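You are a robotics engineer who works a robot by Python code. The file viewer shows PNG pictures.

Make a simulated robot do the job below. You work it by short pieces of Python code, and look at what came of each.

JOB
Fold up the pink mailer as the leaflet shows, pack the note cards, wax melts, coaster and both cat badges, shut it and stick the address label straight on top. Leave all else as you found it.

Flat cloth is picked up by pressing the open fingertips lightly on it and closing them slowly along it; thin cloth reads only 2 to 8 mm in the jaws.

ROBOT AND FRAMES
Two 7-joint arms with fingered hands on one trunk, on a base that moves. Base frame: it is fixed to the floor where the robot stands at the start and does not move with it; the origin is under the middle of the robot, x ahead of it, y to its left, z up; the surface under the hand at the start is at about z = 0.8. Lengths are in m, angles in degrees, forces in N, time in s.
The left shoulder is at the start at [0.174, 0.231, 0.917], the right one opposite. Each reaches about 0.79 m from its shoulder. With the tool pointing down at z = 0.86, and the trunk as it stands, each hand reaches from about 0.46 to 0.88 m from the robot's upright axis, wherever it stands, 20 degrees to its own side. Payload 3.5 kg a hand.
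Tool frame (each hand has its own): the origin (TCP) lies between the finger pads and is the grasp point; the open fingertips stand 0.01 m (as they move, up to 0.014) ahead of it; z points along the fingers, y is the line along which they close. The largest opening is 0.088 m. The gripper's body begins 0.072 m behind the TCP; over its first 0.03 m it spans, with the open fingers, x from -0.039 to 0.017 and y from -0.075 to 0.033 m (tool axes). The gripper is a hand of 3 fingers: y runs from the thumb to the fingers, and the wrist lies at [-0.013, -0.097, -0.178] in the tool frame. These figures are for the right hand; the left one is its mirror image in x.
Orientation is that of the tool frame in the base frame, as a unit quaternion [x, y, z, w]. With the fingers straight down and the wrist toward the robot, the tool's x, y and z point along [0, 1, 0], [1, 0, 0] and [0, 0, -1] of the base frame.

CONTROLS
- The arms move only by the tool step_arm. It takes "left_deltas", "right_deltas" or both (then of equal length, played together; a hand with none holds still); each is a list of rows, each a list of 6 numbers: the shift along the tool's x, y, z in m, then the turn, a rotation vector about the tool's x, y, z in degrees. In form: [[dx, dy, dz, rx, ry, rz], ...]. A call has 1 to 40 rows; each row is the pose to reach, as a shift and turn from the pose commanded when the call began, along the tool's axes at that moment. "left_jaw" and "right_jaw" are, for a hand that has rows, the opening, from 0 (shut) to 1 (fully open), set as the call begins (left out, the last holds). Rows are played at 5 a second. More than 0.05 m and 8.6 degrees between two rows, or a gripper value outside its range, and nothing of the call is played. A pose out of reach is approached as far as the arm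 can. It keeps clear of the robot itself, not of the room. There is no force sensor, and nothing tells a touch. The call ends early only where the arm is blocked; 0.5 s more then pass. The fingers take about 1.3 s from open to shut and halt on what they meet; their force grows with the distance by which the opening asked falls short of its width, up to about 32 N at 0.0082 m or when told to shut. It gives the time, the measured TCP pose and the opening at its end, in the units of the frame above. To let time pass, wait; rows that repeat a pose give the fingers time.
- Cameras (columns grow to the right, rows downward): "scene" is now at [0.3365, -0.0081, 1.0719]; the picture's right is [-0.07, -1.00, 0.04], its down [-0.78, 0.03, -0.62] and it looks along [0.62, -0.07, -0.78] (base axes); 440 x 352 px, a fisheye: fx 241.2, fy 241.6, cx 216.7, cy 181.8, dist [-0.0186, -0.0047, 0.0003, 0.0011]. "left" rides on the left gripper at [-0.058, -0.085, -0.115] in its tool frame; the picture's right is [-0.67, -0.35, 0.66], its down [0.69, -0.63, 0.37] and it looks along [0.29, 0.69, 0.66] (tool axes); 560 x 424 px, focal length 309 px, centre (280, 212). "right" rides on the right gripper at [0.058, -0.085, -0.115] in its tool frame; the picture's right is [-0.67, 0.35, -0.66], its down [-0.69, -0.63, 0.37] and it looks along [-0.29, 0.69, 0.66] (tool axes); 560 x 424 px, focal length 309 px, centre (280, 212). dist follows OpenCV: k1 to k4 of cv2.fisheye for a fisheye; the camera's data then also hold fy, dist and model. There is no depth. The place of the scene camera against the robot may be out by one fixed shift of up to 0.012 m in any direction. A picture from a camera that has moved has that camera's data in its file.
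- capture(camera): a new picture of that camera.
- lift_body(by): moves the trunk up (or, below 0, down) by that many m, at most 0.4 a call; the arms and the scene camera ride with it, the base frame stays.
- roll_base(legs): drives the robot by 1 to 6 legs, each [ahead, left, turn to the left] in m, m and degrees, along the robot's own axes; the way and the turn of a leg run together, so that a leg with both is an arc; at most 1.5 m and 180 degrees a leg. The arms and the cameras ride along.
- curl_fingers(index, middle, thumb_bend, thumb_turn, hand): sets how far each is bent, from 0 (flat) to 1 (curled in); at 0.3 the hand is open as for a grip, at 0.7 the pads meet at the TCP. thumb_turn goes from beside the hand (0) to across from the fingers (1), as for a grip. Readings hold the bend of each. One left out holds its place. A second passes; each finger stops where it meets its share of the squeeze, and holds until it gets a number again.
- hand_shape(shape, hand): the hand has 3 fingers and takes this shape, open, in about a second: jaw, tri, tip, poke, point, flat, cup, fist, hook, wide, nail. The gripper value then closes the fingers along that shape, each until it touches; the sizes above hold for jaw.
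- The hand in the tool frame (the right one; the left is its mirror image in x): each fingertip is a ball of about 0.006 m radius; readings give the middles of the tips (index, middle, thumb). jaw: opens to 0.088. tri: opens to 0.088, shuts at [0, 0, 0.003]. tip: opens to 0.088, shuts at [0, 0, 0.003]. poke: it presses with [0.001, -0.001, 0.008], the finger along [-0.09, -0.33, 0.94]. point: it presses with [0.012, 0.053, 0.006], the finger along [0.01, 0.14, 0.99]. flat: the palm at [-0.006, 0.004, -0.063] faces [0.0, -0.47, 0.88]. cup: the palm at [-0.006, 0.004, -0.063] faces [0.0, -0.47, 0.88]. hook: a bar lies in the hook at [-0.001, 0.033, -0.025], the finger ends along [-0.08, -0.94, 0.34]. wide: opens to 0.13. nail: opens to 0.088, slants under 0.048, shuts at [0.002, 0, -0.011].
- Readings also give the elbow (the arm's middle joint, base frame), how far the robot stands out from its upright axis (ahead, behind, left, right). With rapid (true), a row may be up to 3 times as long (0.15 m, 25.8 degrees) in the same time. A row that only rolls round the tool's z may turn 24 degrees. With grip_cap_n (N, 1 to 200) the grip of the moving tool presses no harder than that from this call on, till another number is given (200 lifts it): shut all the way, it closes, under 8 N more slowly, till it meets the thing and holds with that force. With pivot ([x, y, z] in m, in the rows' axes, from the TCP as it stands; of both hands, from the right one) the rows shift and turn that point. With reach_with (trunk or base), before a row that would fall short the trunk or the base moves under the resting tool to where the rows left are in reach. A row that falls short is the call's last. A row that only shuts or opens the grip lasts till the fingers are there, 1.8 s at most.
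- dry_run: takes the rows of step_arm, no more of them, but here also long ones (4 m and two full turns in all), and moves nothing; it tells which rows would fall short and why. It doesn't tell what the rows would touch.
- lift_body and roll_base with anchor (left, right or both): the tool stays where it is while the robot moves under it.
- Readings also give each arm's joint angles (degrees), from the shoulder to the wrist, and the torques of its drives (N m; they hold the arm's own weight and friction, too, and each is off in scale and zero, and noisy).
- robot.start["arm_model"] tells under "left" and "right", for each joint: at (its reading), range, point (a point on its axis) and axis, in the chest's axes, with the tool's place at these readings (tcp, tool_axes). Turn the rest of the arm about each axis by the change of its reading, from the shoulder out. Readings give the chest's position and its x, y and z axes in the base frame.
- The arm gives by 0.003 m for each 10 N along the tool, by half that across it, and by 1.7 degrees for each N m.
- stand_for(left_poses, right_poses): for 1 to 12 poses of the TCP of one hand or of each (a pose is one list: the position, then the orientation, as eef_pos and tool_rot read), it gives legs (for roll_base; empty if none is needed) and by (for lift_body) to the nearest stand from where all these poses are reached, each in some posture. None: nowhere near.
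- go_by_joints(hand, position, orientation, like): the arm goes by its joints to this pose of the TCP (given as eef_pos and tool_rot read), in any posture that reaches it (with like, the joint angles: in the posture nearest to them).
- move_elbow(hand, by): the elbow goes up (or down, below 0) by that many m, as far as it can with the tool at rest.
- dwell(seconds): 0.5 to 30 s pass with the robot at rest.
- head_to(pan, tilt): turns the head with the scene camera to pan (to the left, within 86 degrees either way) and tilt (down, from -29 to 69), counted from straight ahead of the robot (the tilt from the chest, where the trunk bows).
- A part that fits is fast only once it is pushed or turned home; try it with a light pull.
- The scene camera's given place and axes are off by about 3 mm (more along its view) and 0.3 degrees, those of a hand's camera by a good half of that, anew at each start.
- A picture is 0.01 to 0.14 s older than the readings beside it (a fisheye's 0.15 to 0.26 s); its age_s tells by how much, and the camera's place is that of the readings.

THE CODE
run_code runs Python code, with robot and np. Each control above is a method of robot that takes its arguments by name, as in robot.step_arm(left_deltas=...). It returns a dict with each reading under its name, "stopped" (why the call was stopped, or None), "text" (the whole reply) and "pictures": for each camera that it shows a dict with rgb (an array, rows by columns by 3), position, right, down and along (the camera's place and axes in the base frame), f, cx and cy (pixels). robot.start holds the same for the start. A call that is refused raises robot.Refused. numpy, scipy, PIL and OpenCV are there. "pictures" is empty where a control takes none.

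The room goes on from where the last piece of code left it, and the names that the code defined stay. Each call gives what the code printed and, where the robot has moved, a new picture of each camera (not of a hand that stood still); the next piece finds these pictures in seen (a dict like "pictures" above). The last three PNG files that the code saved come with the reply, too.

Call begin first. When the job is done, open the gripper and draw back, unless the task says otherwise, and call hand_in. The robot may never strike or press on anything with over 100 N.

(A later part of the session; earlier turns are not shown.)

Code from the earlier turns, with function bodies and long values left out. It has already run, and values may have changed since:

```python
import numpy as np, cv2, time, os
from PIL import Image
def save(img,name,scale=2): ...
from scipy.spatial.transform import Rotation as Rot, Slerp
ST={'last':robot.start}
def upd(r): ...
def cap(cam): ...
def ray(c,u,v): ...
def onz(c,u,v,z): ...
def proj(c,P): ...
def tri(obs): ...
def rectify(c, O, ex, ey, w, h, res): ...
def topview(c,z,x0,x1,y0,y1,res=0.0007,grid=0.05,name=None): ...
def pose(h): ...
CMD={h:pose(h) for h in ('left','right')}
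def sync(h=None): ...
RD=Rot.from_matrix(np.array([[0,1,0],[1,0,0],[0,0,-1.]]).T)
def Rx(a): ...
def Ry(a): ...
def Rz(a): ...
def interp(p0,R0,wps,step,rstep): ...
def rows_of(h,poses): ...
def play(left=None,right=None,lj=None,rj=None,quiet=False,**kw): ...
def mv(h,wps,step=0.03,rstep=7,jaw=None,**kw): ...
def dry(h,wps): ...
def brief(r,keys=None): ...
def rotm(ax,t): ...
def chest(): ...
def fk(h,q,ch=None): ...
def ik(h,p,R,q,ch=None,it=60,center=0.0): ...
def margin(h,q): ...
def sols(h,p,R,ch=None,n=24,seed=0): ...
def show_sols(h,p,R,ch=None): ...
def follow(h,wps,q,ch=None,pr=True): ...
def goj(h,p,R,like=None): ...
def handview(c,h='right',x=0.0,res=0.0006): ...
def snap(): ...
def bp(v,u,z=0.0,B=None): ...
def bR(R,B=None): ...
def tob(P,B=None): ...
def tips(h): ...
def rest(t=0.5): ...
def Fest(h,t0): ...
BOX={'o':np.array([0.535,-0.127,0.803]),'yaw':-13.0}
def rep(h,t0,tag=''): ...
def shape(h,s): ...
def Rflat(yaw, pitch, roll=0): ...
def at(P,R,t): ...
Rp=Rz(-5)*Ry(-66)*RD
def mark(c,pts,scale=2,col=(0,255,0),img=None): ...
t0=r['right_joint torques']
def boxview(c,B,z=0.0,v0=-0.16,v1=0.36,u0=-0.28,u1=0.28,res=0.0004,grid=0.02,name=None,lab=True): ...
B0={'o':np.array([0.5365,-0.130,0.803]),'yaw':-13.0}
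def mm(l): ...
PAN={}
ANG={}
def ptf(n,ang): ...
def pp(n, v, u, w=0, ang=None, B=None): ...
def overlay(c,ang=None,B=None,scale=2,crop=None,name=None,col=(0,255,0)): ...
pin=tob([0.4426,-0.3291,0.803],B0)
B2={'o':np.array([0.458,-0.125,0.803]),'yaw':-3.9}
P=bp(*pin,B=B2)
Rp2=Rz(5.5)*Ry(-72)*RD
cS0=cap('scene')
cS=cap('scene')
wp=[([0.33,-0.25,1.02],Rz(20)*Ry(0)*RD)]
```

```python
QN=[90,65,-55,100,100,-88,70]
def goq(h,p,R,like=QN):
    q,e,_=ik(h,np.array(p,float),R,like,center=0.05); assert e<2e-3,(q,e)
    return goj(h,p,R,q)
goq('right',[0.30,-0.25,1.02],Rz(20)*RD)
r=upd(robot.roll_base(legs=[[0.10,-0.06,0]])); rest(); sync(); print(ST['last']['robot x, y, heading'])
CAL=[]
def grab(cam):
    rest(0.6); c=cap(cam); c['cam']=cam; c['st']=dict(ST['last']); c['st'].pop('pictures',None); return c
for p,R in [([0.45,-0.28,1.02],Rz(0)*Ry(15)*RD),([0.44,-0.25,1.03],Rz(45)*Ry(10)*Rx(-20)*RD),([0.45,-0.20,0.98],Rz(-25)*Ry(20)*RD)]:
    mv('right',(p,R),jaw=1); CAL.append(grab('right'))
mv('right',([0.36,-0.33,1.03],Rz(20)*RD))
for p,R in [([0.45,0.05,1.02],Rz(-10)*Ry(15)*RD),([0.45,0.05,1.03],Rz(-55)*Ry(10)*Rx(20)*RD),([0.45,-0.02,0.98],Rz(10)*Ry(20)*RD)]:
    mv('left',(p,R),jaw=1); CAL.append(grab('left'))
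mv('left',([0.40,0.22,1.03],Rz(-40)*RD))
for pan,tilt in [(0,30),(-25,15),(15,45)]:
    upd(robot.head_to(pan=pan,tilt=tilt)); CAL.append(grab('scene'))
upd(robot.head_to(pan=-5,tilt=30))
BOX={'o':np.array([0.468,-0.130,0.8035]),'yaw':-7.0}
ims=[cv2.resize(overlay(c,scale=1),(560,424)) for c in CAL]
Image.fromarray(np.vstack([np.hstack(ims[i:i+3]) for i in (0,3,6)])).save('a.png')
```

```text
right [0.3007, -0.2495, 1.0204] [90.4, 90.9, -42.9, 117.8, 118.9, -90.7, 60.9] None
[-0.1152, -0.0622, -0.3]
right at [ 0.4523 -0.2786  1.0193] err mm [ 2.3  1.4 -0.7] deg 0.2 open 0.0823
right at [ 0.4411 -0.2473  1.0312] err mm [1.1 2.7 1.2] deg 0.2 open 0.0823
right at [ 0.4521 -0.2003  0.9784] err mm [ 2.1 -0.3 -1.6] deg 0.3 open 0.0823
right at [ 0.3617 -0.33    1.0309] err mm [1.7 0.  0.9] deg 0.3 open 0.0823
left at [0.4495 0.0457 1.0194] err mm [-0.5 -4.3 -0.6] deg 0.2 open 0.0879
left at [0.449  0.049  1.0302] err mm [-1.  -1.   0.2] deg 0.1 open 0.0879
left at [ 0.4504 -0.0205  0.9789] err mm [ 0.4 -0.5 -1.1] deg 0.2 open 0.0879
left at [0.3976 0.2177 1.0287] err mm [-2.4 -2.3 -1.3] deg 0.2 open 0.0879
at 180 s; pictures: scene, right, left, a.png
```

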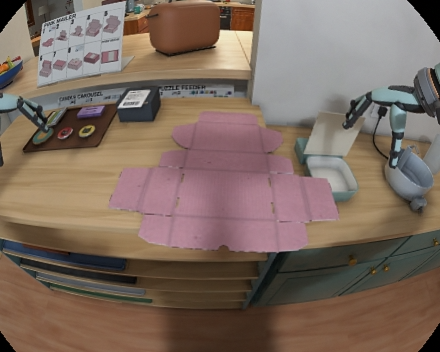

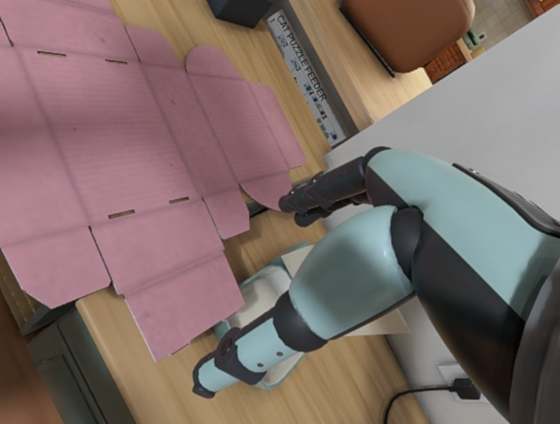

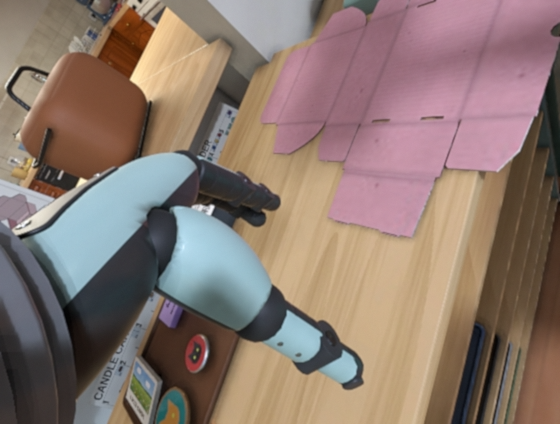

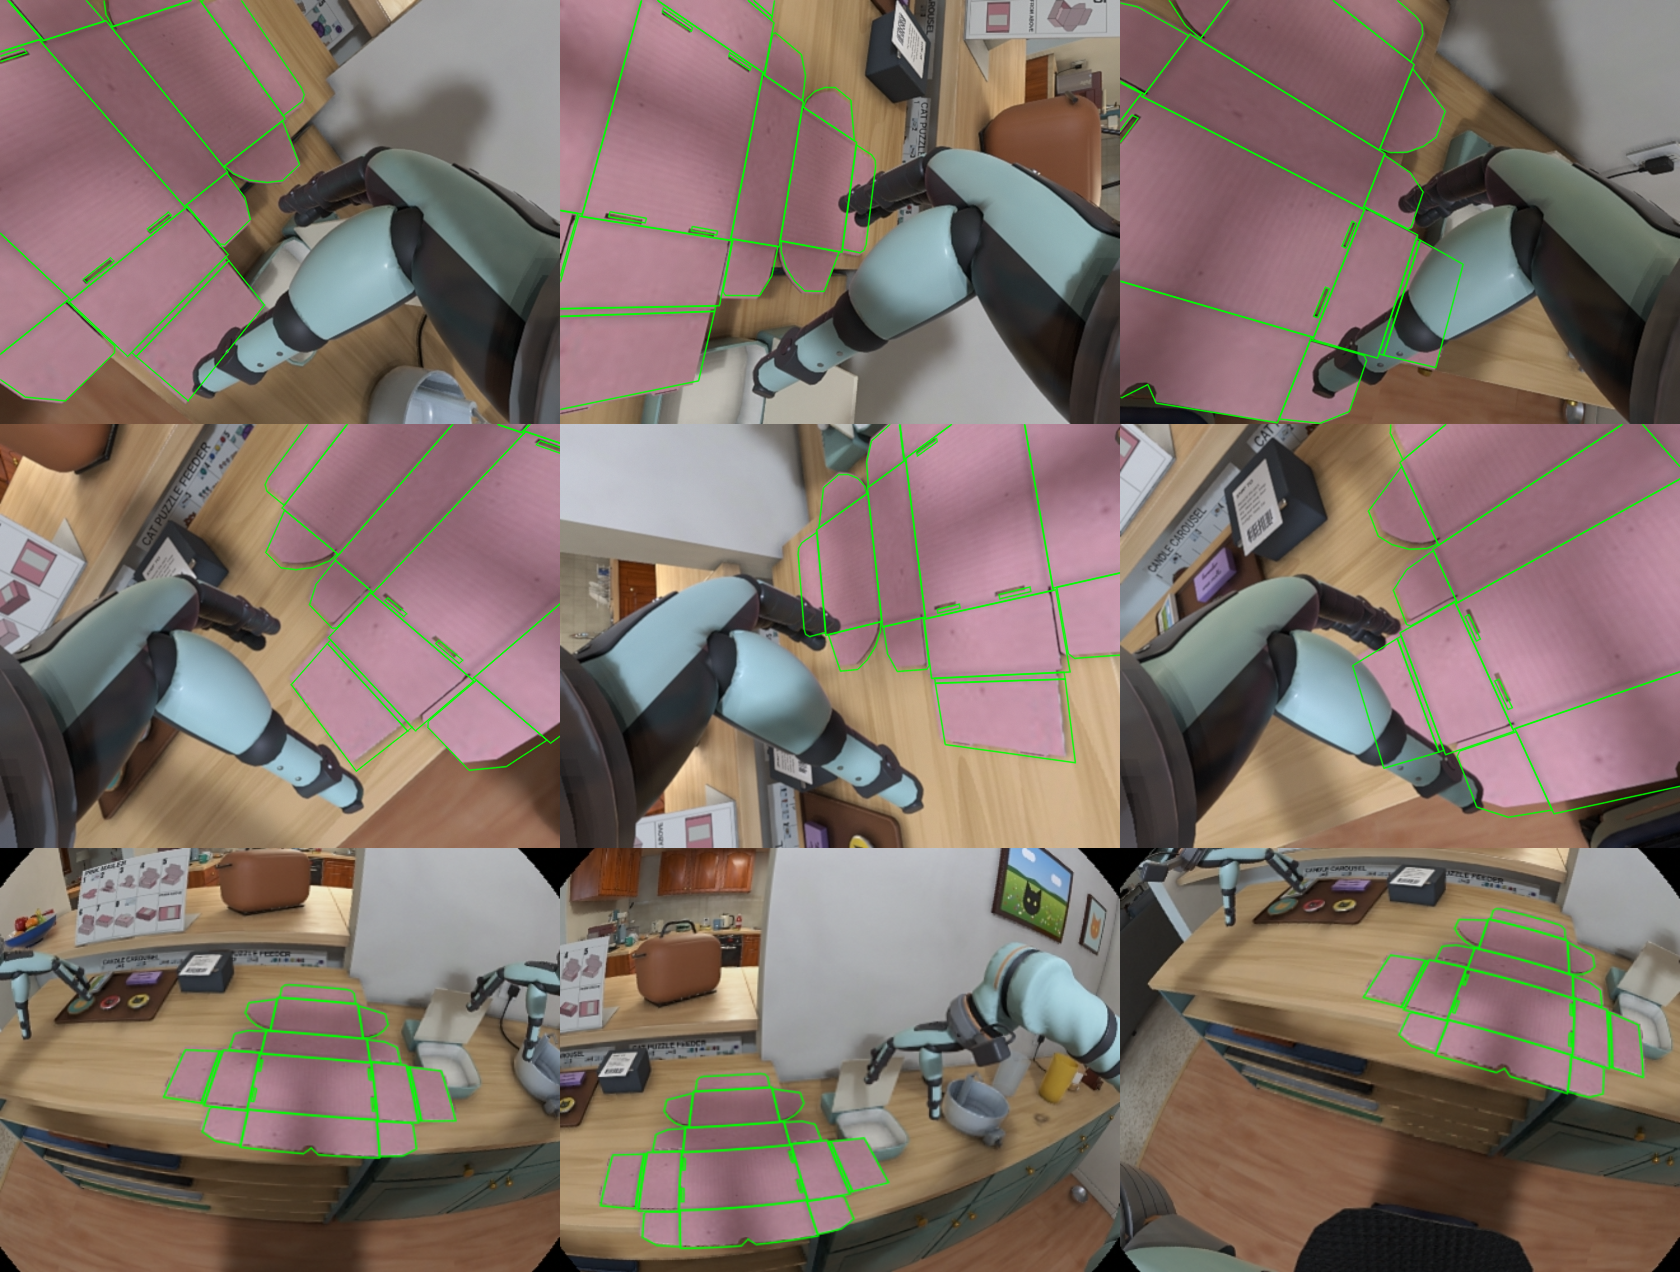

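```python
from scipy.optimize import least_squares
from scipy.ndimage import map_coordinates, gaussian_filter
from matplotlib.path import Path as MPath
```

```text
Traceback (most recent call last):
  File "code30", line 4, in <module>
    from matplotlib.path import Path as MPath
ModuleNotFoundError: No module named 'matplotlib'
at 180 s; pictures: none, as the robot has not moved
```

```python
from scipy.optimize import least_squares
from scipy.ndimage import map_coordinates, gaussian_filter
def inpoly(P,O):
    x,y=P[:,0],P[:,1]; ins=np.zeros(len(P),bool)
    for i in range(len(O)):
        a,b=O[i],O[(i+1)%len(O)]
        if a[1]==b[1]: continue
        ins^=((a[1]>y)!=(b[1]>y))&(x<(b[0]-a[0])*(y-a[1])/(b[1]-a[1])+a[0])
    return ins
REAL=[n for n in PAN if not n.startswith('slot')]
EDG={}
for n in REAL:
    O=PAN[n][3]; pts=[];tg=[];nr=[]
    for i in range(len(O)):
        a,b=O[i],O[(i+1)%len(O)]; Ln=np.linalg.norm(b-a)
        if Ln<0.018: continue
        t=(b-a)/Ln; nn=np.array([t[1],-t[0],0])
        if inpoly(((a+b)/2+nn*0.0005)[None],O)[0]: nn=-nn
        for s_ in np.arange(0.005,Ln-0.004,0.006): pts.append(a+t*s_); tg.append(t); nr.append(nn)
    if pts: EDG[n]=(np.array(pts),np.array(tg),np.array(nr))
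def toW(n,X,ang,B):
    R,t=ptf(n,ang); return B['o']+(X@R.T+t)@Rz(B['yaw']).as_matrix().T
def pinkness(col):
    r,g,b=col[...,0],col[...,1],col[...,2]; s=r+g+b+1e-6
    return ((r-g)/s>0.055)&((b-g)/s>0.008)&(s>120)
def find_edges(c,ang,B,rad=8,names=None):
    img=c['rgb'].astype(float); h,w=img.shape[:2]; out=[]
    # model mask
    S_=4; mask=np.zeros((h*S_,w*S_),np.uint8)
    for n in REAL:
        O=PAN[n][3]; O=np.vstack([O,O[:1]]); pts=np.vstack([np.linspace(O[i],O[i+1],8) for i in range(len(O)-1)])
        W=toW(n,pts,ang,B); ok=(W-c['position'])@c['along']>0.02
        if ok.sum()>2: cv2.fillPoly(mask,[np.clip((proj(c,W[ok])+.5)*S_,-2e4,2e4).astype(np.int32)],1)
    for n in (names or EDG):
        if n not in EDG: continue
        X,Tg,Nr=EDG[n]; W=toW(n,X,ang,B); uv=proj(c,W); ut=proj(c,toW(n,X+Tg*0.001,ang,B))-uv; un=proj(c,toW(n,X+Nr*0.001,ang,B))-uv
        ut/=np.linalg.norm(ut,axis=1)[:,None]+1e-9; nn=np.c_[ut[:,1],-ut[:,0]]; nn*=np.sign((nn*un).sum(1))[:,None]
        ds=np.arange(-rad-3,rad+3.01,0.5)
        for i in range(len(X)):
            if (W[i]-c['position'])@c['along']<0.03: continue
            ln=uv[i]+ds[:,None]*nn[i]
            if ln[:,0].min()<1 or ln[:,1].min()<1 or ln[:,0].max()>w-2 or ln[:,1].max()>h-2: continue
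            mk=mask[((ln[:,1]+.5)*S_).astype(int),((ln[:,0]+.5)*S_).astype(int)]
            if mk[(ds>1)&(ds<6)].any() or not mk[(ds<-1)&(ds>-4)].all(): continue
            col=np.stack([map_coordinates(img[...,k],[ln[:,1],ln[:,0]],order=1) for k in range(3)],1)
            pk=pinkness(col); idx=[j for j in range(5,len(ds)-6) if pk[j-4:j+1].all() and not pk[j+1:j+5].any()]
            if not idx: continue
            j=min(idx,key=lambda j:abs(ds[j])); a=col[j-5]; b=col[j+5]
            if b.sum()<170 or b[1]>b[0]+8: continue
            ch=lambda x:(x[...,0]*0.5+x[...,2]-1.5*x[...,1])
            f=(ch(col[j-5:j+6])-ch(a))/(ch(b)-ch(a)+1e-6); k=np.argmax(f>0.5)
            if k==0: continue
            d=ds[j-5+k-1]+0.5*(0.5-f[k-1])/(f[k]-f[k-1])
            out.append((n,X[i],uv[i]+d*nn[i],nn[i]))
    G={}
    for n,x,u,nn in out: G.setdefault(n,[]).append((x,u,nn))
    return {n:tuple(np.array(z) for z in zip(*l)) for n,l in G.items()}
def adj(c,p):
    M=np.array([c['right'],c['down'],c['along']]).T; M2=M@Rot.from_rotvec(np.radians(p[3:6])).as_matrix()
    d=dict(c); d['position']=np.array(c['position'])+M@np.array(p[:3])/1000; d['right'],d['down'],d['along']=M2.T
    if len(p)>6:
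        hd=c['st']['robot x, y, heading'][2] if 'st' in c else 0
        d['position']=d['position']+Rz(hd).apply(np.array(p[6:9])/1000)
    return d
def eres(c,G,ang,B): 
    return np.concatenate([((proj(c,toW(n,X,ang,B))-U)*N).sum(1) for n,(X,U,N) in G.items()]) if G else np.zeros(0)
IDX={'right':slice(0,6),'left':slice(6,12),'scene':slice(12,21)}
x=np.zeros(21+4+len(CAL)*3)
def unpack(x):
    B={'o':BOX['o']+np.array([x[21],x[22],x[24]])/1000,'yaw':BOX['yaw']+x[23]}
    cs=[]
    for i,c in enumerate(CAL):
        d=adj(c,x[IDX[c['cam']]]); d['position']=d['position']+x[25+3*i:28+3*i]/1000; cs.append(d)
    return B,cs
sig=np.r_[[1.7]*3,[.17]*3,[1.7]*3,[.17]*3,[3,3,5],[.3]*3,[6]*3,100,100,100,0.7,[0.7]*(3*len(CAL))]
for it,rad in enumerate([12,8,4,3]):
    B,cs=unpack(x); Gs=[find_edges(c,{},B,rad) for c in cs]
    def fun(x):
        B,cs=unpack(x); r=np.concatenate([eres(c,G,{},B) for c,G in zip(cs,Gs)])
        return np.r_[np.sign(r)*np.sqrt(2*(np.sqrt(1+r**2)-1))*0.4,x/sig]
    x=least_squares(fun,x).x
    B,cs=unpack(x); print([ (len(r),round(float(np.median(np.abs(r))),2)) for r in [eres(c,G,{},B) for c,G in zip(cs,Gs)]])
print(np.round(x,2),B)
```

```text
[(110, 0.35), (134, 0.44), (61, 0.54), (120, 0.37), (149, 0.43), (79, 0.32), (253, 0.21), (254, 0.21), (250, 0.22)]
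[(110, 0.35), (136, 0.38), (63, 0.49), (121, 0.33), (153, 0.4), (80, 0.29), (255, 0.22), (253, 0.22), (254, 0.21)]
[(110, 0.34), (138, 0.36), (66, 0.48), (121, 0.34), (150, 0.44), (77, 0.27), (255, 0.22), (253, 0.22), (254, 0.21)]
[(110, 0.35), (136, 0.37), (67, 0.42), (121, 0.32), (149, 0.42), (77, 0.27), (255, 0.22), (253, 0.22), (254, 0.21)]
[ 1.34  0.17  1.63 -0.03  0.12  0.18  0.18  1.79 -2.07 -0.05 -0.05 -0.07
  0.76 -0.12  3.72  0.09  0.01  0.06 -2.81 -2.   -2.6   2.27 -2.22 -0.86
 -0.33  0.04  0.31 -0.02  0.45 -0.28  0.4   0.08  0.04 -0.29 -0.48 -0.5
 -0.27  0.08  0.02  0.41 -0.14  0.43  0.13 -0.05 -0.09 -0.02  0.03 -0.01
  0.13 -0.01  0.07 -0.15] {'o': array([ 0.4703, -0.1322,  0.8032]), 'yaw': np.float64(-7.863922171225019)}
at 180 s; pictures: none, as the robot has not moved
```

```python
CORR={k:x[v].copy() for k,v in IDX.items()}; BOX=dict(B)
def cap(cam):
    r=robot.capture(camera=cam); upd(r); c=dict(r['pictures'][cam]); c['cam']=cam
    c['st']={k:v for k,v in ST['last'].items() if k not in('pictures','text')}
    return adj(c,CORR[cam])
def fit(cs,free,ang=None,B=None,rads=(10,5,3),pr=True,names=None):
    ang=dict(ANG if ang is None else ang); B=dict(B or BOX)
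    def un(x):
        a=dict(ang); b={'o':B['o'].copy(),'yaw':B['yaw']}
        for k,v in zip(free,x):
            if k=='x': b['o'][0]+=v/1000
            elif k=='y': b['o'][1]+=v/1000
            elif k=='z': b['o'][2]+=v/1000
            elif k=='yaw': b['yaw']+=v
            else: a[k]=a.get(k,0)+v
        return a,b
    x=np.zeros(len(free))
    for rad in rads:
        a,b=un(x); Gs=[find_edges(c,a,b,rad,names) for c in cs]
        def fun(x):
            a,b=un(x); r=np.concatenate([eres(c,G,a,b) for c,G in zip(cs,Gs)])
            return np.r_[np.sign(r)*np.sqrt(np.log1p(r**2)),x/20]
        x=least_squares(fun,x).x
    a,b=un(x)
    if pr:
        cnt={}
        for G in Gs:
            for n in G: cnt[n]=cnt.get(n,0)+len(G[n][0])
        print('fit',np.round(b['o'],4),'yaw %.1f'%b['yaw'],{k:round(float(a[k]),1) for k in free if k in a},'res',[round(float(np.median(np.abs(r))),2) if len(r) else None for r in [eres(c,G,a,b) for c,G in zip(cs,Gs)]],cnt)
    return a,b
Rh=bR(Rz(-70)*RD)
ph=bp(0.012,0.03,0.002)
follow('left',[CMD['left'],(ph+[0,0,0.1],Rh),(ph,Rh)],ST['last']['left_joint angles'])
print(dry('left',[(ph+[0,0,0.1],Rh),(ph,Rh)]))
ftR=np.array([[0.0095, 0.0791, -0.0189], [-0.0097, 0.0887, -0.016], [0.0336, 0.0486, -0.0388]]); tpR=ftR[1]
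def fwall(phi,u=-0.045,r=54): return pp('F',-69-r,u*1000,-9,{'F':phi})
for yaw in (20,30,45):
    Rf=Rflat(yaw,22)
    wp=[CMD['right'],at(bp(-0.2,-0.06,0.05),Rf,tpR),at(fwall(-15)+[-0.04,0,0],Rf,tpR)]+[at(fwall(a),Rf,tpR) for a in range(-15,121,15)]
    follow('right',wp,ST['last']['right_joint angles']); print(dry('right',wp[1:])[:200])
```

```text
left start [ 98.  97. -55. 108. 135. -81.  23.] end [ 82.  24. -43.  70. 100. -84.  -3.] margin 29 err 0.0000 minJ6 81 elbowz 0.93
every row is in reach
left fingertips at the last pose, as now bent (base frame): [[0.492, -0.155, 0.802], [0.506, -0.153, 0.801], [0.477, -0.057, 0.803]]
right start [ 94. 101. -47. 123. 124. -86.  56.] end [-65. 146.  55. 138.  13. -80. 148.] margin 1 err 0.2700 minJ6 60 elbowz 1.09
right hand would fall short: row 1, 2, 3, 4, 5, 6, 7, 8, 9, 10, 11, 12 (row 1: joint 4 at its end (1 is at the shoulder); short by 0.237 m and 22.0 degrees; another posture of the arm reaches the last
right start [ 94. 101. -47. 123. 124. -86.  56.] end [  91.   80. -106.  143.   -1.  -61.  124.] margin 1 err 0.4136 minJ6 24 elbowz 0.97
right hand would fall short: row 1, 2, 3, 4, 5, 6, 7, 8, 9, 10, 11 (row 1: joint 4 at its end (1 is at the shoulder); short by 0.224 m and 21.0 degrees; another posture of the arm reaches the last pos
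right start [ 94. 101. -47. 123. 124. -86.  56.] end [-59. 139.  43. 127. -40. -36. 155.] margin 1 err 0.1702 minJ6 14 elbowz 1.10
right hand would fall short: row 1, 2, 3, 4, 5, 6, 7, 8, 9 (row 1: joint 4 at its end (1 is at the shoulder); short by 0.181 m and 23.0 degrees; another posture of the arm reaches the last pose; with
at 180 s; pictures: scene
```

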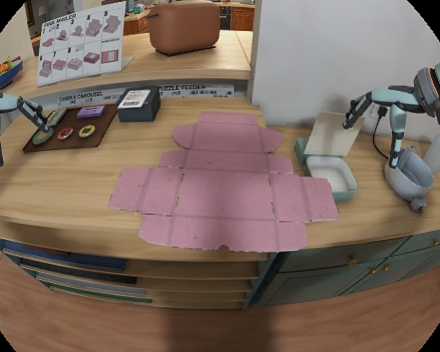

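```python
def ch_at(bx,by,lift=0.1,hd=0):
    L=[0,0.1,0.2]; dx=np.interp(lift,L,[0.112,0.061,0.020]); z=np.interp(lift,L,[0.915,1.038,1.145]); pt=np.interp(lift,L,[27.9,16.6,8.5])
    return np.array([bx,by,z])+Rz(hd).apply([dx,0,0]),(Rz(hd)*Ry(pt)).as_matrix()
def best(h,wps,ch=None,n=10):
    out=[]
    for q,mg,el in sols(h,wps[0][0],wps[0][1],ch,n=n)[:5]:
        Q,mg,me=follow(h,wps,q,ch,pr=False)
        if me<2e-3: out.append((mg,np.round(Q[0]),np.round(Q[-1]),round(np.abs(Q[:,5]).min())))
    out.sort(key=lambda o:-o[0]); return out
Rf=Rflat(30,22)
wp=[at(fwall(-15)+[-0.02,0,0],Rf,tpR)]+[at(fwall(a),Rf,tpR) for a in range(-15,121,15)]
for bx,by,l in [(-0.2,-0.06,0.1),(-0.2,-0.0,0.1),(-0.15,-0.06,0.2)]:
    ch=ch_at(bx,by,l); print(bx,by,l)
    for o in best('right',wp,ch)[:3]: print(' R',o)
    for o in best('left',[(ph+[0,0,0.1],Rh),(ph,Rh)],ch)[:2]: print(' L',o)
```

```text
-0.2 -0.06 0.1
 R (np.float64(9.878626485772656), array([  6.,  22., -14., 131.,  36., -56.,  13.]), array([ 27.,  30., -11., 124.,  48., -68.,  25.]), 56)
 R (np.float64(9.304922368336975), array([ 19.,  51., -36., 132.,  12., -48.,  58.]), array([ 34.,  49., -25., 124.,  40., -56.,  46.]), 47)
 R (np.float64(7.89875041320073), array([  77.,   69., -106.,  133.,  132.,   66.,  -87.]), array([ 108.,   70., -122.,  126.,  146.,   51.,  -68.]), 51)
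 L (np.float64(11.026040268749464), array([112.,  16., -81.,  21., -75.,  81., 102.]), array([104.,   9., -79.,  13., -74.,  75.,  96.]), 74)
 L (np.float64(10.778982350314758), array([104.,   8., -13.,  21.,  89., -97., -24.]), array([ 99.,   5., -14.,  13.,  85., -84., -38.]), 84)
-0.2 -0.0 0.1
 R (np.float64(10.804247847168483), array([  3.,  34.,  -8., 130.,  46., -48.,  10.]), array([ 24.,  44.,  -8., 123.,  56., -57.,  23.]), 48)
 R (np.float64(10.193751147178148), array([ 15.,  65., -32., 131.,   8., -35.,  64.]), array([ 32.,  67., -28., 123.,  39., -39.,  50.]), 34)
 R (np.float64(8.674988269084423), array([  71.,   81., -102.,  132.,  127.,   53.,  -77.]), array([ 103.,   82., -119.,  124.,  141.,   39.,  -64.]), 39)
-0.15 -0.06 0.2
 R (np.float64(24.86544746144459), array([ -6.,  20., -21., 112.,  33., -30.,  -6.]), array([ 11.,  27., -19., 111.,  38., -44.,  11.]), 30)
 R (np.float64(23.804280817706143), array([ 12.,  47., -50., 113., -21., -32.,  76.]), array([ 27.,  51., -47., 112.,   8., -35.,  64.]), 30)
 R (np.float64(23.00627208346532), array([ 45.,  57., -92., 114., 120.,  55., -84.]), array([  72.,   61., -106.,  113.,  133.,   51.,  -72.]), 51)
at 180 s; pictures: none, as the robot has not moved
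```

```python
def Rside(h,heading,pitch,roll=0):
    s=1 if h=='right' else -1
    return Rz(heading)*Ry(pitch-90)*Rz(s*(90+roll))*RD
def fwall(phi,u=-45,r=54,off=-16): return pp('F',-69-r,u,off,{'F':phi})
Rf=Rside('right',20,25)
wp=[(fwall(-12)+[-0.03,0,0],Rf)]+[(fwall(a),Rf) for a in range(-12,121,12)]
Rh=bR(Rz(-65)*RD); ph=bp(0.010,0.035,0.002)
for bx,by,l in [(-0.115,-0.06,0.1),(-0.15,-0.06,0.1)]:
    ch=ch_at(bx,by,l); print(bx,by,l)
    for o in best('right',wp,ch)[:3]: print(' R',o)
    for o in best('left',[(ph+[0,0,0.1],Rh),(ph,Rh)],ch)[:2]: print(' L',o)
w2=[([0.32,-0.25,0.93],Rside('right',25,55))]+wp
print(dry('right',w2)); follow('right',[CMD['right']]+w2,ST['last']['right_joint angles']);
```

```text
-0.115 -0.06 0.1
 R (np.float64(7.40065873732587), array([  8.,  30., -12., 136.,  77., -61., -88.]), array([ 32.,  43., -12., 126.,  85., -60., -73.]), 59)
 R (np.float64(7.196789707713066), array([  10.,   41.,  -18.,  136., -134.,   49.,   72.]), array([  37.,   57.,  -23.,  127., -121.,   43.,   88.]), 43)
 R (np.float64(6.8981813736532445), array([ 20.,  60., -33., 136.,  53., -28., -64.]), array([ 38.,  59., -25., 127.,  81., -40., -69.]), 26)
 L (np.float64(45.32583429621367), array([ 86.,  25., -35.,  76., 102., -98.,  13.]), array([ 77.,  22., -38.,  75.,  93., -87.,   4.]), 87)
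 L (np.float64(32.59722182629733), array([ 128.,   38., -111.,   76.,  -46.,   42.,  135.]), array([ 119.,   34., -114.,   75.,  -45.,   31.,  134.]), 31)
-0.15 -0.06 0.1
 R (np.float64(14.1355005794139), array([ 15.,  34., -14., 130.,  78., -56., -87.]), array([ 38.,  48., -18., 119.,  88., -53., -76.]), 53)
 R (np.float64(13.875704214234645), array([  19.,   46.,  -22.,  130., -129.,   42.,   77.]), array([  44.,   59.,  -29.,  119., -113.,   38.,   85.]), 38)
 R (np.float64(12.51691145078479), array([ 43.,  71., -57., 131.,  16., -15., -23.]), array([ 78.,  78., -77., 121.,  38.,  -4., -28.]), 4)
 L (np.float64(41.24590031492983), array([ 121.,   35., -102.,   63.,  -56.,   53.,  130.]), array([ 111.,   31., -104.,   62.,  -56.,   43.,  130.]), 43)
 L (np.float64(40.37342596735418), array([ 89.,  20., -30.,  63., 100., -99.,   5.]), array([ 80.,  17., -33.,  61.,  92., -88.,  -5.]), 88)
every row is in reach
right fingertips at the last pose, as now bent (base frame): [[0.395, -0.123, 0.852], [0.399, -0.119, 0.865], [0.428, -0.215, 0.857]]
right start [ 94. 101. -47. 123. 124. -86.  56.] end [ 34.  44. -13. 126.  86. -60. -72.] margin 4 err 0.0001 minJ6 48 elbowz 0.76
at 180 s; pictures: scene
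```

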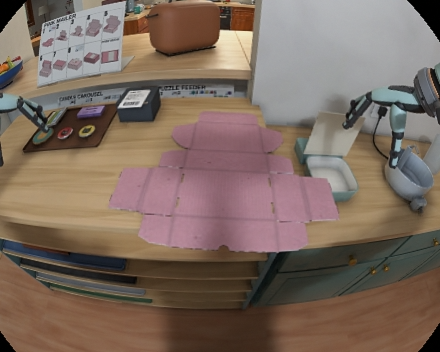

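```python
r=upd(robot.roll_base(legs=[[-0.035,0,0]])); rest(); sync(); print(ST['last']['robot x, y, heading'])
def press(h,P,R,F=10,start=0.02,zmin=-0.006):
    # P: TCP pose at nominal touch; goes down till the force estimate reaches F
    mv(h,(P+[0,0,start],R),step=0.02,quiet=True); mv(h,(P+[0,0,0.005],R),step=0.006,quiet=True); r=rest(); t0=r[h+'_joint torques']; T0[h]=t0
    dz=-0.002
    while True:
        mv(h,(P+[0,0,dz],R),step=0.004,quiet=True); rest(); f=Fest(h,t0)
        if f[2]>=F or dz<=zmin-1e-6: break
        dz-=0.002
    print(h,'press dz',round(dz,4),'F',f,'tips',np.round([tob(t)*1000 for t in tips(h)]).tolist())
T0={}
mv('left',(bp(0.010,0.035,0.1),Rh),jaw=1)
press('left',bp(0.010,0.035,0.009),Rh,F=10,zmin=-0.008)
w2=[([0.29,-0.25,0.93],Rside('right',25,55)),(fwall(0)+[-0.05,0,0.02],Rf),(fwall(-12)+[-0.045,0,0],Rf),(fwall(-12),Rf)]
print(dry('right',w2))
mv('right',w2,jaw=0,step=0.02,rstep=5,grip_cap_n=20); r=rest(); T0['right']=r['right_joint torques']; print(r['right_joint angles'],r['right_fingertips'])
def look(cams=('scene','left','right'),name='a.png',ang=None,crop=None):
    cs=[cap(k) for k in cams]; ims=[]
    for c in cs:
        if c['cam']=='scene':
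            u,v=proj(c,bp(0.02,0,0.05)); u=int(np.clip(u,105,335)); v=int(np.clip(v,80,272))
            ims.append(cv2.resize(overlay(c,ang,scale=4,crop=crop or (u-105,v-80,u+105,v+80)),(840,636)))
        else: ims.append(overlay(c,ang,scale=1.5))
    Image.fromarray(np.hstack(ims)).save(name); return cs
cs=look(('scene','left'))
```

```text
[-0.1509, -0.0573, -0.4]
left at [ 0.485  -0.1011  0.9048] err mm [ 0.  -2.2  1.6] deg 0.4 open 0.0879
left press dz -0.006 F [ 0.9  2.4 13.9] tips [[27.0, -12.0, 8.0], [40.0, -6.0, 7.0], [-12.0, 81.0, 7.0]]
every row is in reach
right fingertips at the last pose, as now bent (base frame): [[0.332, -0.115, 0.771], [0.337, -0.111, 0.783], [0.366, -0.207, 0.776]]
right at [ 0.3477 -0.1598  0.776 ] err mm [ 1.   0.8 -0.3] deg 0.1 open 0.0131
[47.3, 69.5, -55.1, 126.5, 35.0, -14.0, -39.7] [[0.0042, 0.0268, 0.0059], [-0.009, -0.0054, -0.0011], [0.0023, 0.0189, -0.0071]]
at 200 s; pictures: scene, right, left, a.png
```

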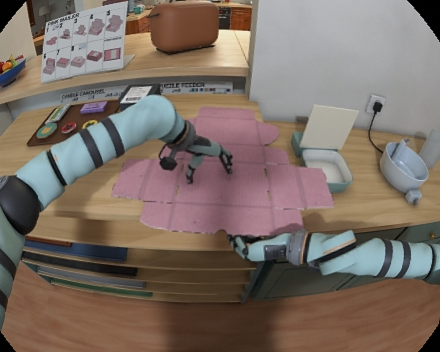

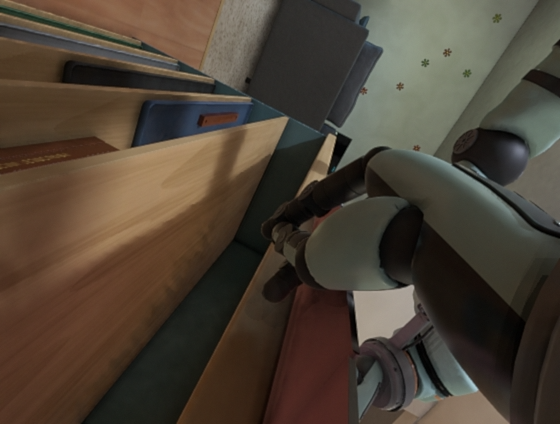

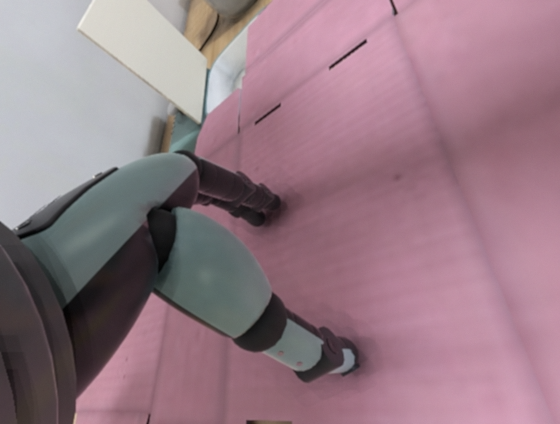

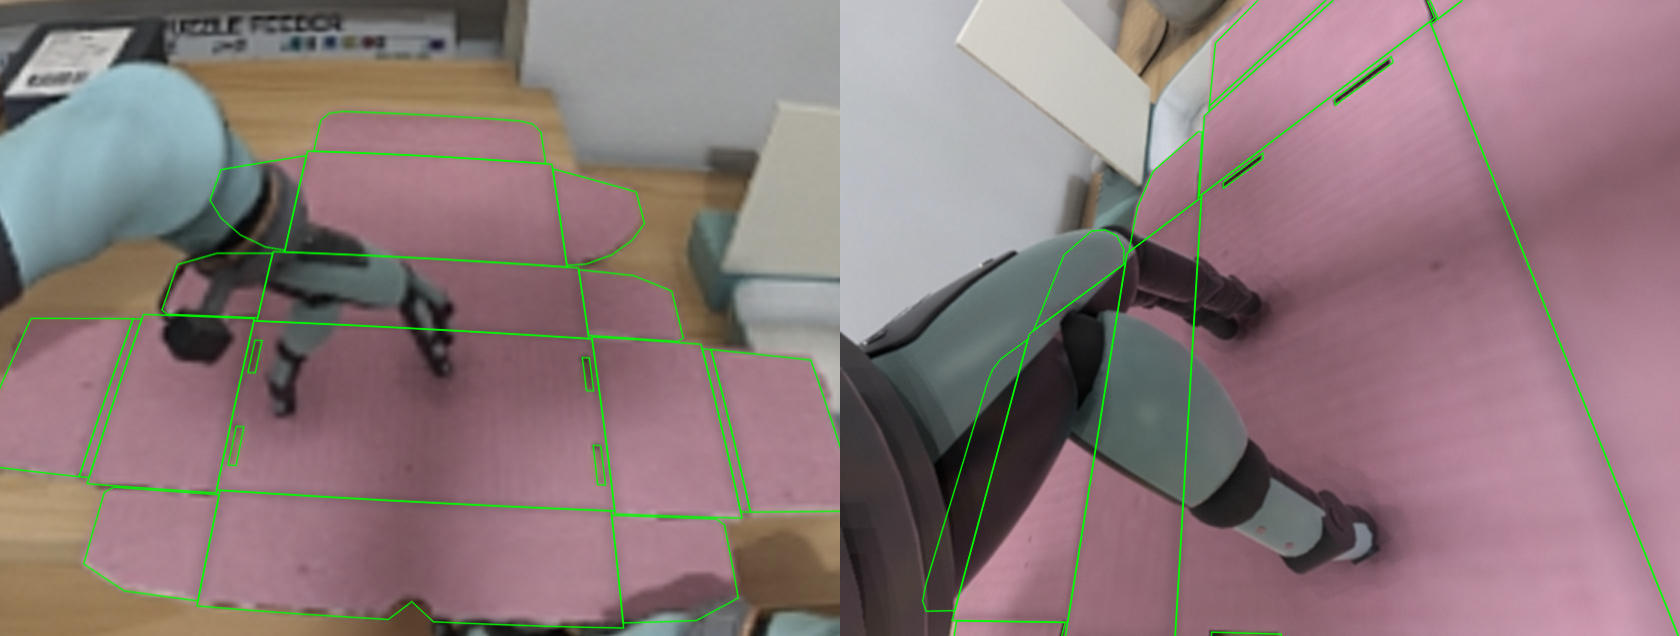

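```python
def jaw(h,v,n=2,**kw):
    play(**{h:[CMD[h]]*n,('lj' if h=='left' else 'rj'):v},quiet=True,**kw); r=rest(); return r
jaw('right',0.3); r=jaw('right',0.05); print(r['right_fingertips'],r['right_opening']); T0['right']=r['right_joint torques']
def state(h):
    r=rest(); print(h,'F',Fest(h,T0[h]),'err',np.round((pose(h)[0]-CMD[h][0])*1000,1),'tool tips',np.round(np.array(r[h+'_fingertips'])*1000).tolist(),'box tips',np.round([tob(t)*1000 for t in tips(h)]).tolist())
mv('right',[(fwall(a),Rf) for a in range(-6,46,6)]+[(fwall(45),Rf)],quiet=True); state('right')
cs=[cap('scene'),cap('left')]
a,b=fit(cs,['F','eFL','eFR'],{'F':42},rads=(14,8,4))
im1=overlay(cs[0],a,scale=4,crop=(120,110,340,260))
mv('right',[(fwall(a),Rf) for a in range(50,91,5)],quiet=True); state('right')
cs=[cap('scene'),cap('left')]
a,b=fit(cs,['F','eFL','eFR'],{'F':88},rads=(14,8,4))
im2=overlay(cs[0],a,scale=4,crop=(120,110,340,260))
Image.fromarray(np.hstack([im1,im2])).save('a.png')
```

```text
[[0.0045, 0.008, 0.0033], [-0.0096, 0.0083, 0.0025], [0.0, -0.009, 0.0017]] 0.0046
right F [-3.5 -1.3 -5.2] err [ 2.   1.9 -1.5] tool tips [[4.0, 8.0, 3.0], [-8.0, 9.0, 3.0], [-1.0, -9.0, 4.0]] box tips [[-120.0, -35.0, 20.0], [-115.0, -32.0, 32.0], [-109.0, -49.0, 25.0]]
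fit [ 0.4703 -0.1322  0.8032] yaw -7.9 {'F': 41.5, 'eFL': 32.0, 'eFR': 2.3} res [0.38, 1.54] {'F': 17, 'lid': 5, 'T': 38, 'eFL': 4, 'eBL': 8, 'wL': 3, 'SL': 9, 'IL': 41, 'eFR': 6, 'eBR': 21, 'wR': 23, 'SR': 6, 'IR': 49}
right F [-9.8 -4.   0. ] err [-1.   1.7  0.2] tool tips [[4.0, 8.0, 3.0], [-9.0, 8.0, 2.0], [-1.0, -9.0, 2.0]] box tips [[-89.0, -36.0, 49.0], [-85.0, -34.0, 61.0], [-80.0, -50.0, 54.0]]
fit [ 0.4703 -0.1322  0.8032] yaw -7.9 {'F': 88.0, 'eFL': 0.0, 'eFR': 0.0} res [0.36, 2.89] {'base': 50, 'F': 49, 'lid': 5, 'T': 38, 'eBL': 8, 'wL': 4, 'SL': 14, 'IL': 42, 'eBR': 22, 'wR': 23, 'SR': 5, 'IR': 36}
at 214 s; pictures: scene, right, a.png
```

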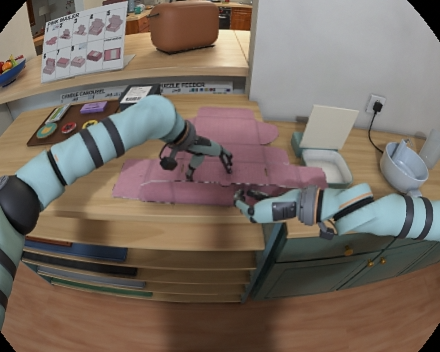

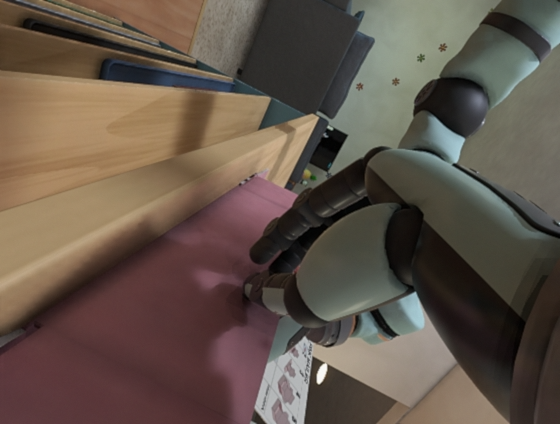

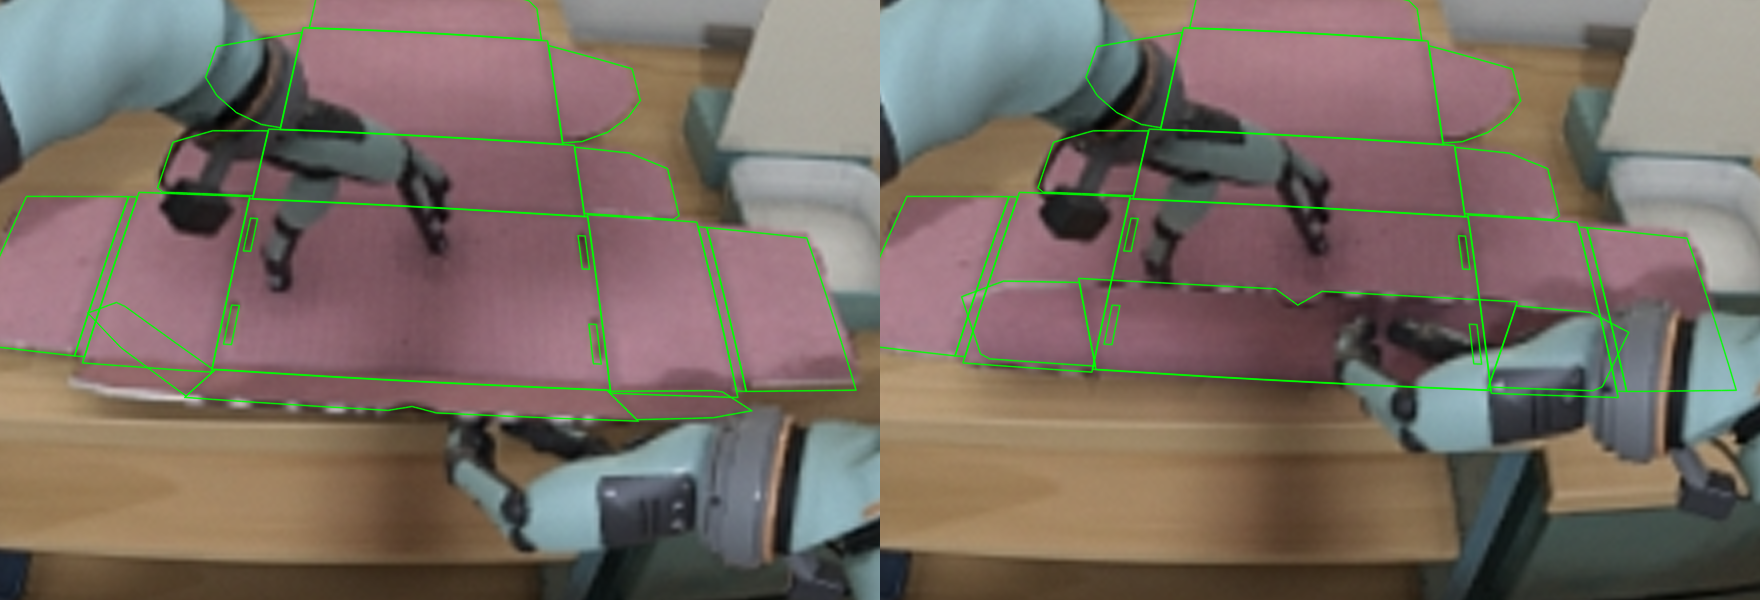

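```python
T0['right']=ST['last']['right_joint torques']
ims=[]
for a in (75,60,40,20):
    mv('right',[(fwall(a),Rf)],step=0.008,quiet=True); state('right')
    c=cap('scene'); ims.append(overlay(c,{'F':a-2},scale=4,crop=(120,140,340,240)))
Image.fromarray(np.vstack([np.hstack(ims[:2]),np.hstack(ims[2:])])).save('a.png')
```

```text
right F [ 4.1 -0.8  0.5] err [ 1.  -0.6  1.1] tool tips [[4.0, 8.0, 3.0], [-9.0, 8.0, 2.0], [0.0, -10.0, 3.0]] box tips [[-100.0, -38.0, 44.0], [-96.0, -35.0, 56.0], [-90.0, -53.0, 48.0]]
right F [6.9 2.2 0.2] err [2.6 0.5 0.1] tool tips [[4.0, 8.0, 3.0], [-9.0, 8.0, 2.0], [0.0, -10.0, 2.0]] box tips [[-110.0, -37.0, 33.0], [-106.0, -34.0, 46.0], [-102.0, -52.0, 38.0]]
right F [ 8.2  3.1 -0.3] err [ 1.3 -0.   1.2] tool tips [[4.0, 8.0, 3.0], [-9.0, 8.0, 2.0], [0.0, -10.0, 2.0]] box tips [[-122.0, -37.0, 18.0], [-118.0, -35.0, 31.0], [-114.0, -53.0, 22.0]]
right F [ 9.5  3.6 -0.9] err [ 1.8  0.2 -0.3] tool tips [[4.0, 8.0, 3.0], [-9.0, 8.0, 2.0], [0.0, -10.0, 2.0]] box tips [[-126.0, -37.0, -2.0], [-122.0, -35.0, 10.0], [-118.0, -52.0, 2.0]]
at 223 s; pictures: scene, right, a.png
```

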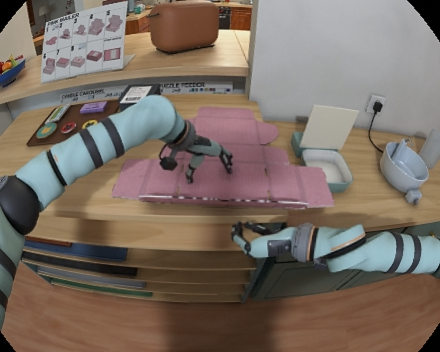

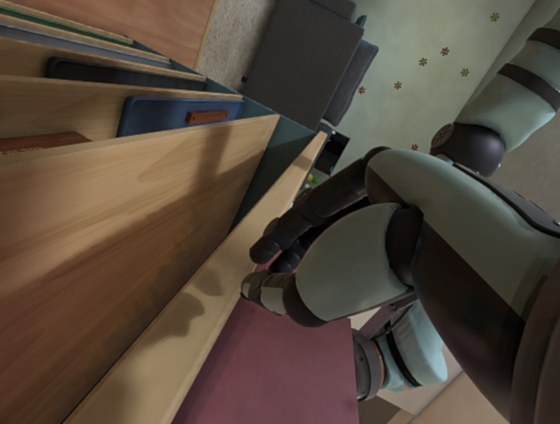

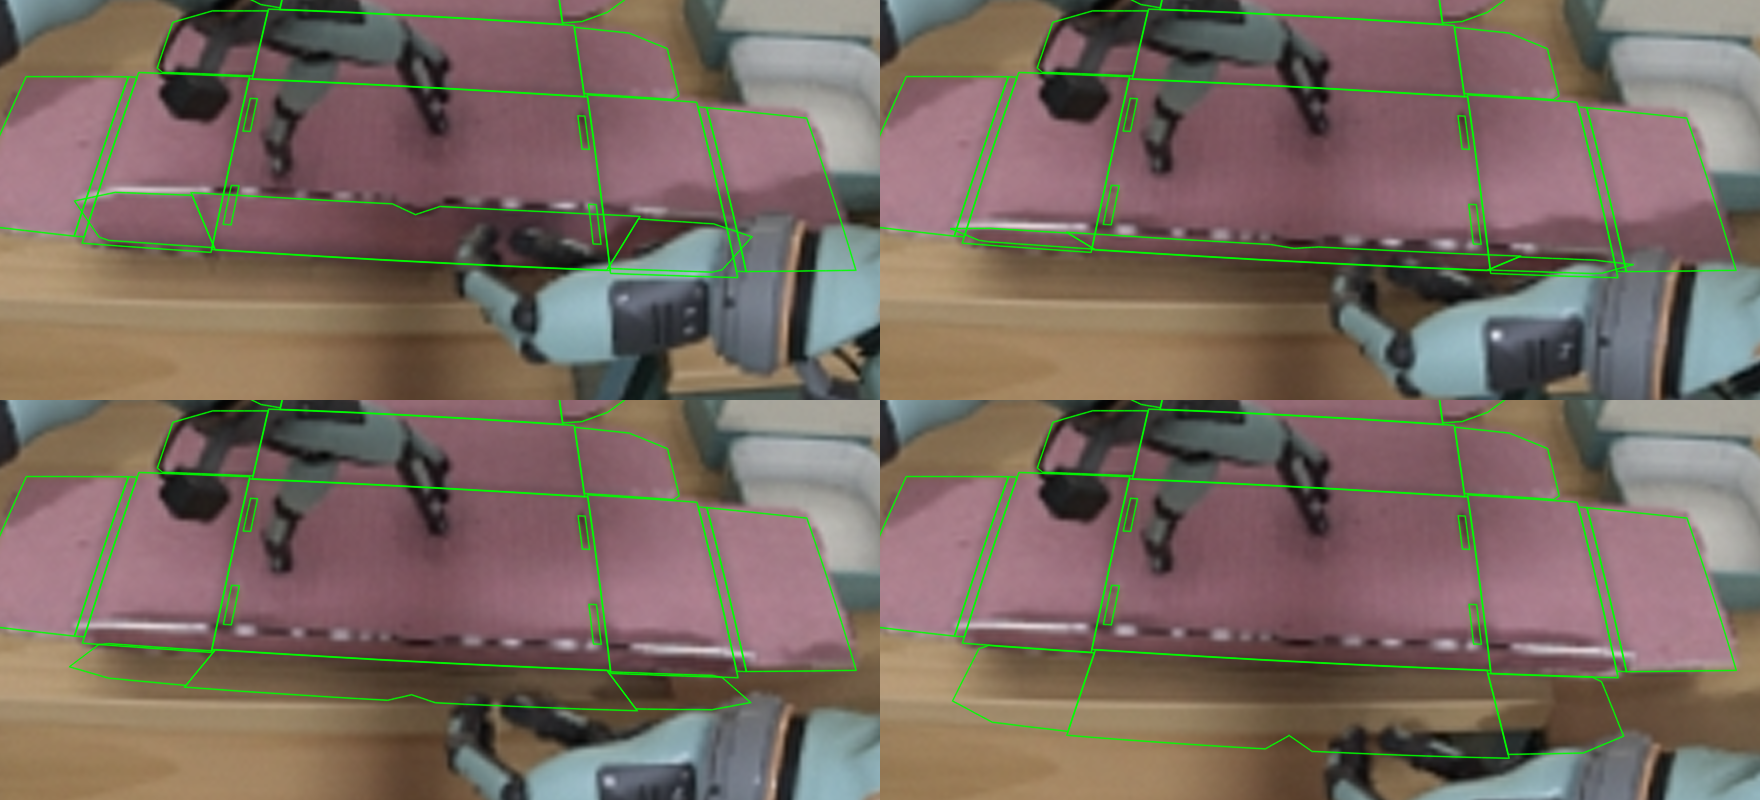

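```python
def solve_ang(c,uv,n,vu,key,ang=None,w=0,lo=-30,hi=200):
    ang=dict(ANG if ang is None else ang); best_=None
    for a in np.arange(lo,hi,0.5):
        ang[key]=a; e=np.linalg.norm(proj(c,pp(n,vu[0],vu[1],w,ang))-uv)
        if best_ is None or e<best_[0]: best_=(e,a)
    return best_
mv('right',[(fwall(a),Rf) for a in range(25,121,5)],quiet=True); state('right')
c1_=cap('scene')
mv('right',[(fwall(a),Rf) for a in range(115,59,-5)],quiet=True); state('right')
c2_=cap('scene'); c3_=cap('left')
Image.fromarray(np.hstack([overlay(c1_,{'F':120},scale=4,crop=(120,120,340,240)),overlay(c2_,{'F':90},scale=4,crop=(120,120,340,240))])).save('a.png')
```

```text
right F [-2.2 -1.4  1.6] err [-1.7 -0.5  1.6] tool tips [[4.0, 8.0, 3.0], [-9.0, 8.0, 2.0], [-1.0, -9.0, 1.0]] box tips [[-60.0, -38.0, 51.0], [-56.0, -36.0, 64.0], [-52.0, -53.0, 57.0]]
right F [6.7 2.5 0.2] err [ 1.1  0.5 -0.5] tool tips [[4.0, 8.0, 3.0], [-9.0, 8.0, 2.0], [0.0, -9.0, 3.0]] box tips [[-112.0, -37.0, 33.0], [-107.0, -34.0, 45.0], [-102.0, -51.0, 37.0]]
at 233 s; pictures: scene, right, a.png
```

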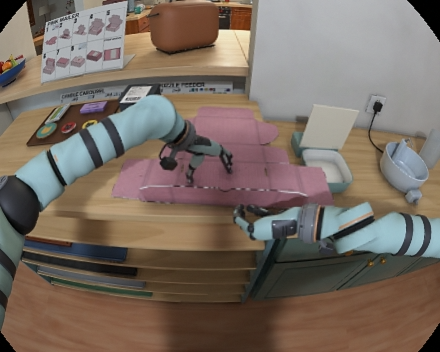

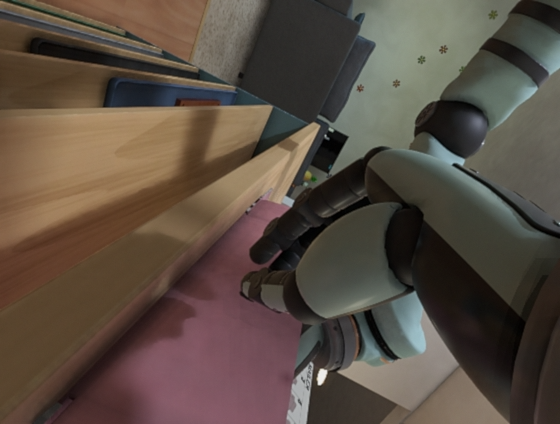

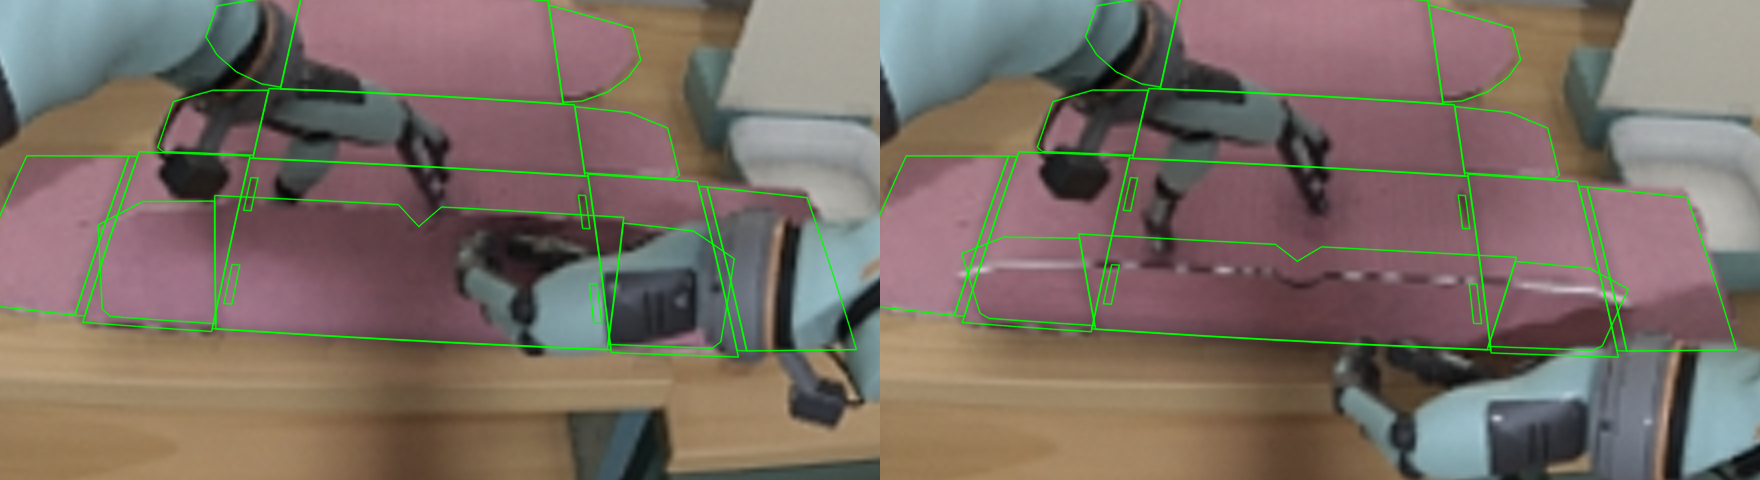

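```python
print(solve_ang(c2_,np.array([120+(1200-880)/4,120+269/4])-.5,'F',(-143,48),'F',{},w=-1.5), solve_ang(c1_,np.array([120+300/4,120+203/4])-.5,'F',(-143,55),'F',{},w=-1.5))
rest(10); c4_=cap('scene')
Image.fromarray(np.vstack([overlay(c2_,{'F':79},scale=6,crop=(120,160,340,220)),overlay(c4_,{'F':79},scale=6,crop=(120,160,340,220))])).save('a.png')
```

```text
(np.float64(1.3991542656109226), np.float64(78.5)) (np.float64(2.7070729297964897), np.float64(113.5))
at 246 s; pictures: scene, a.png
```

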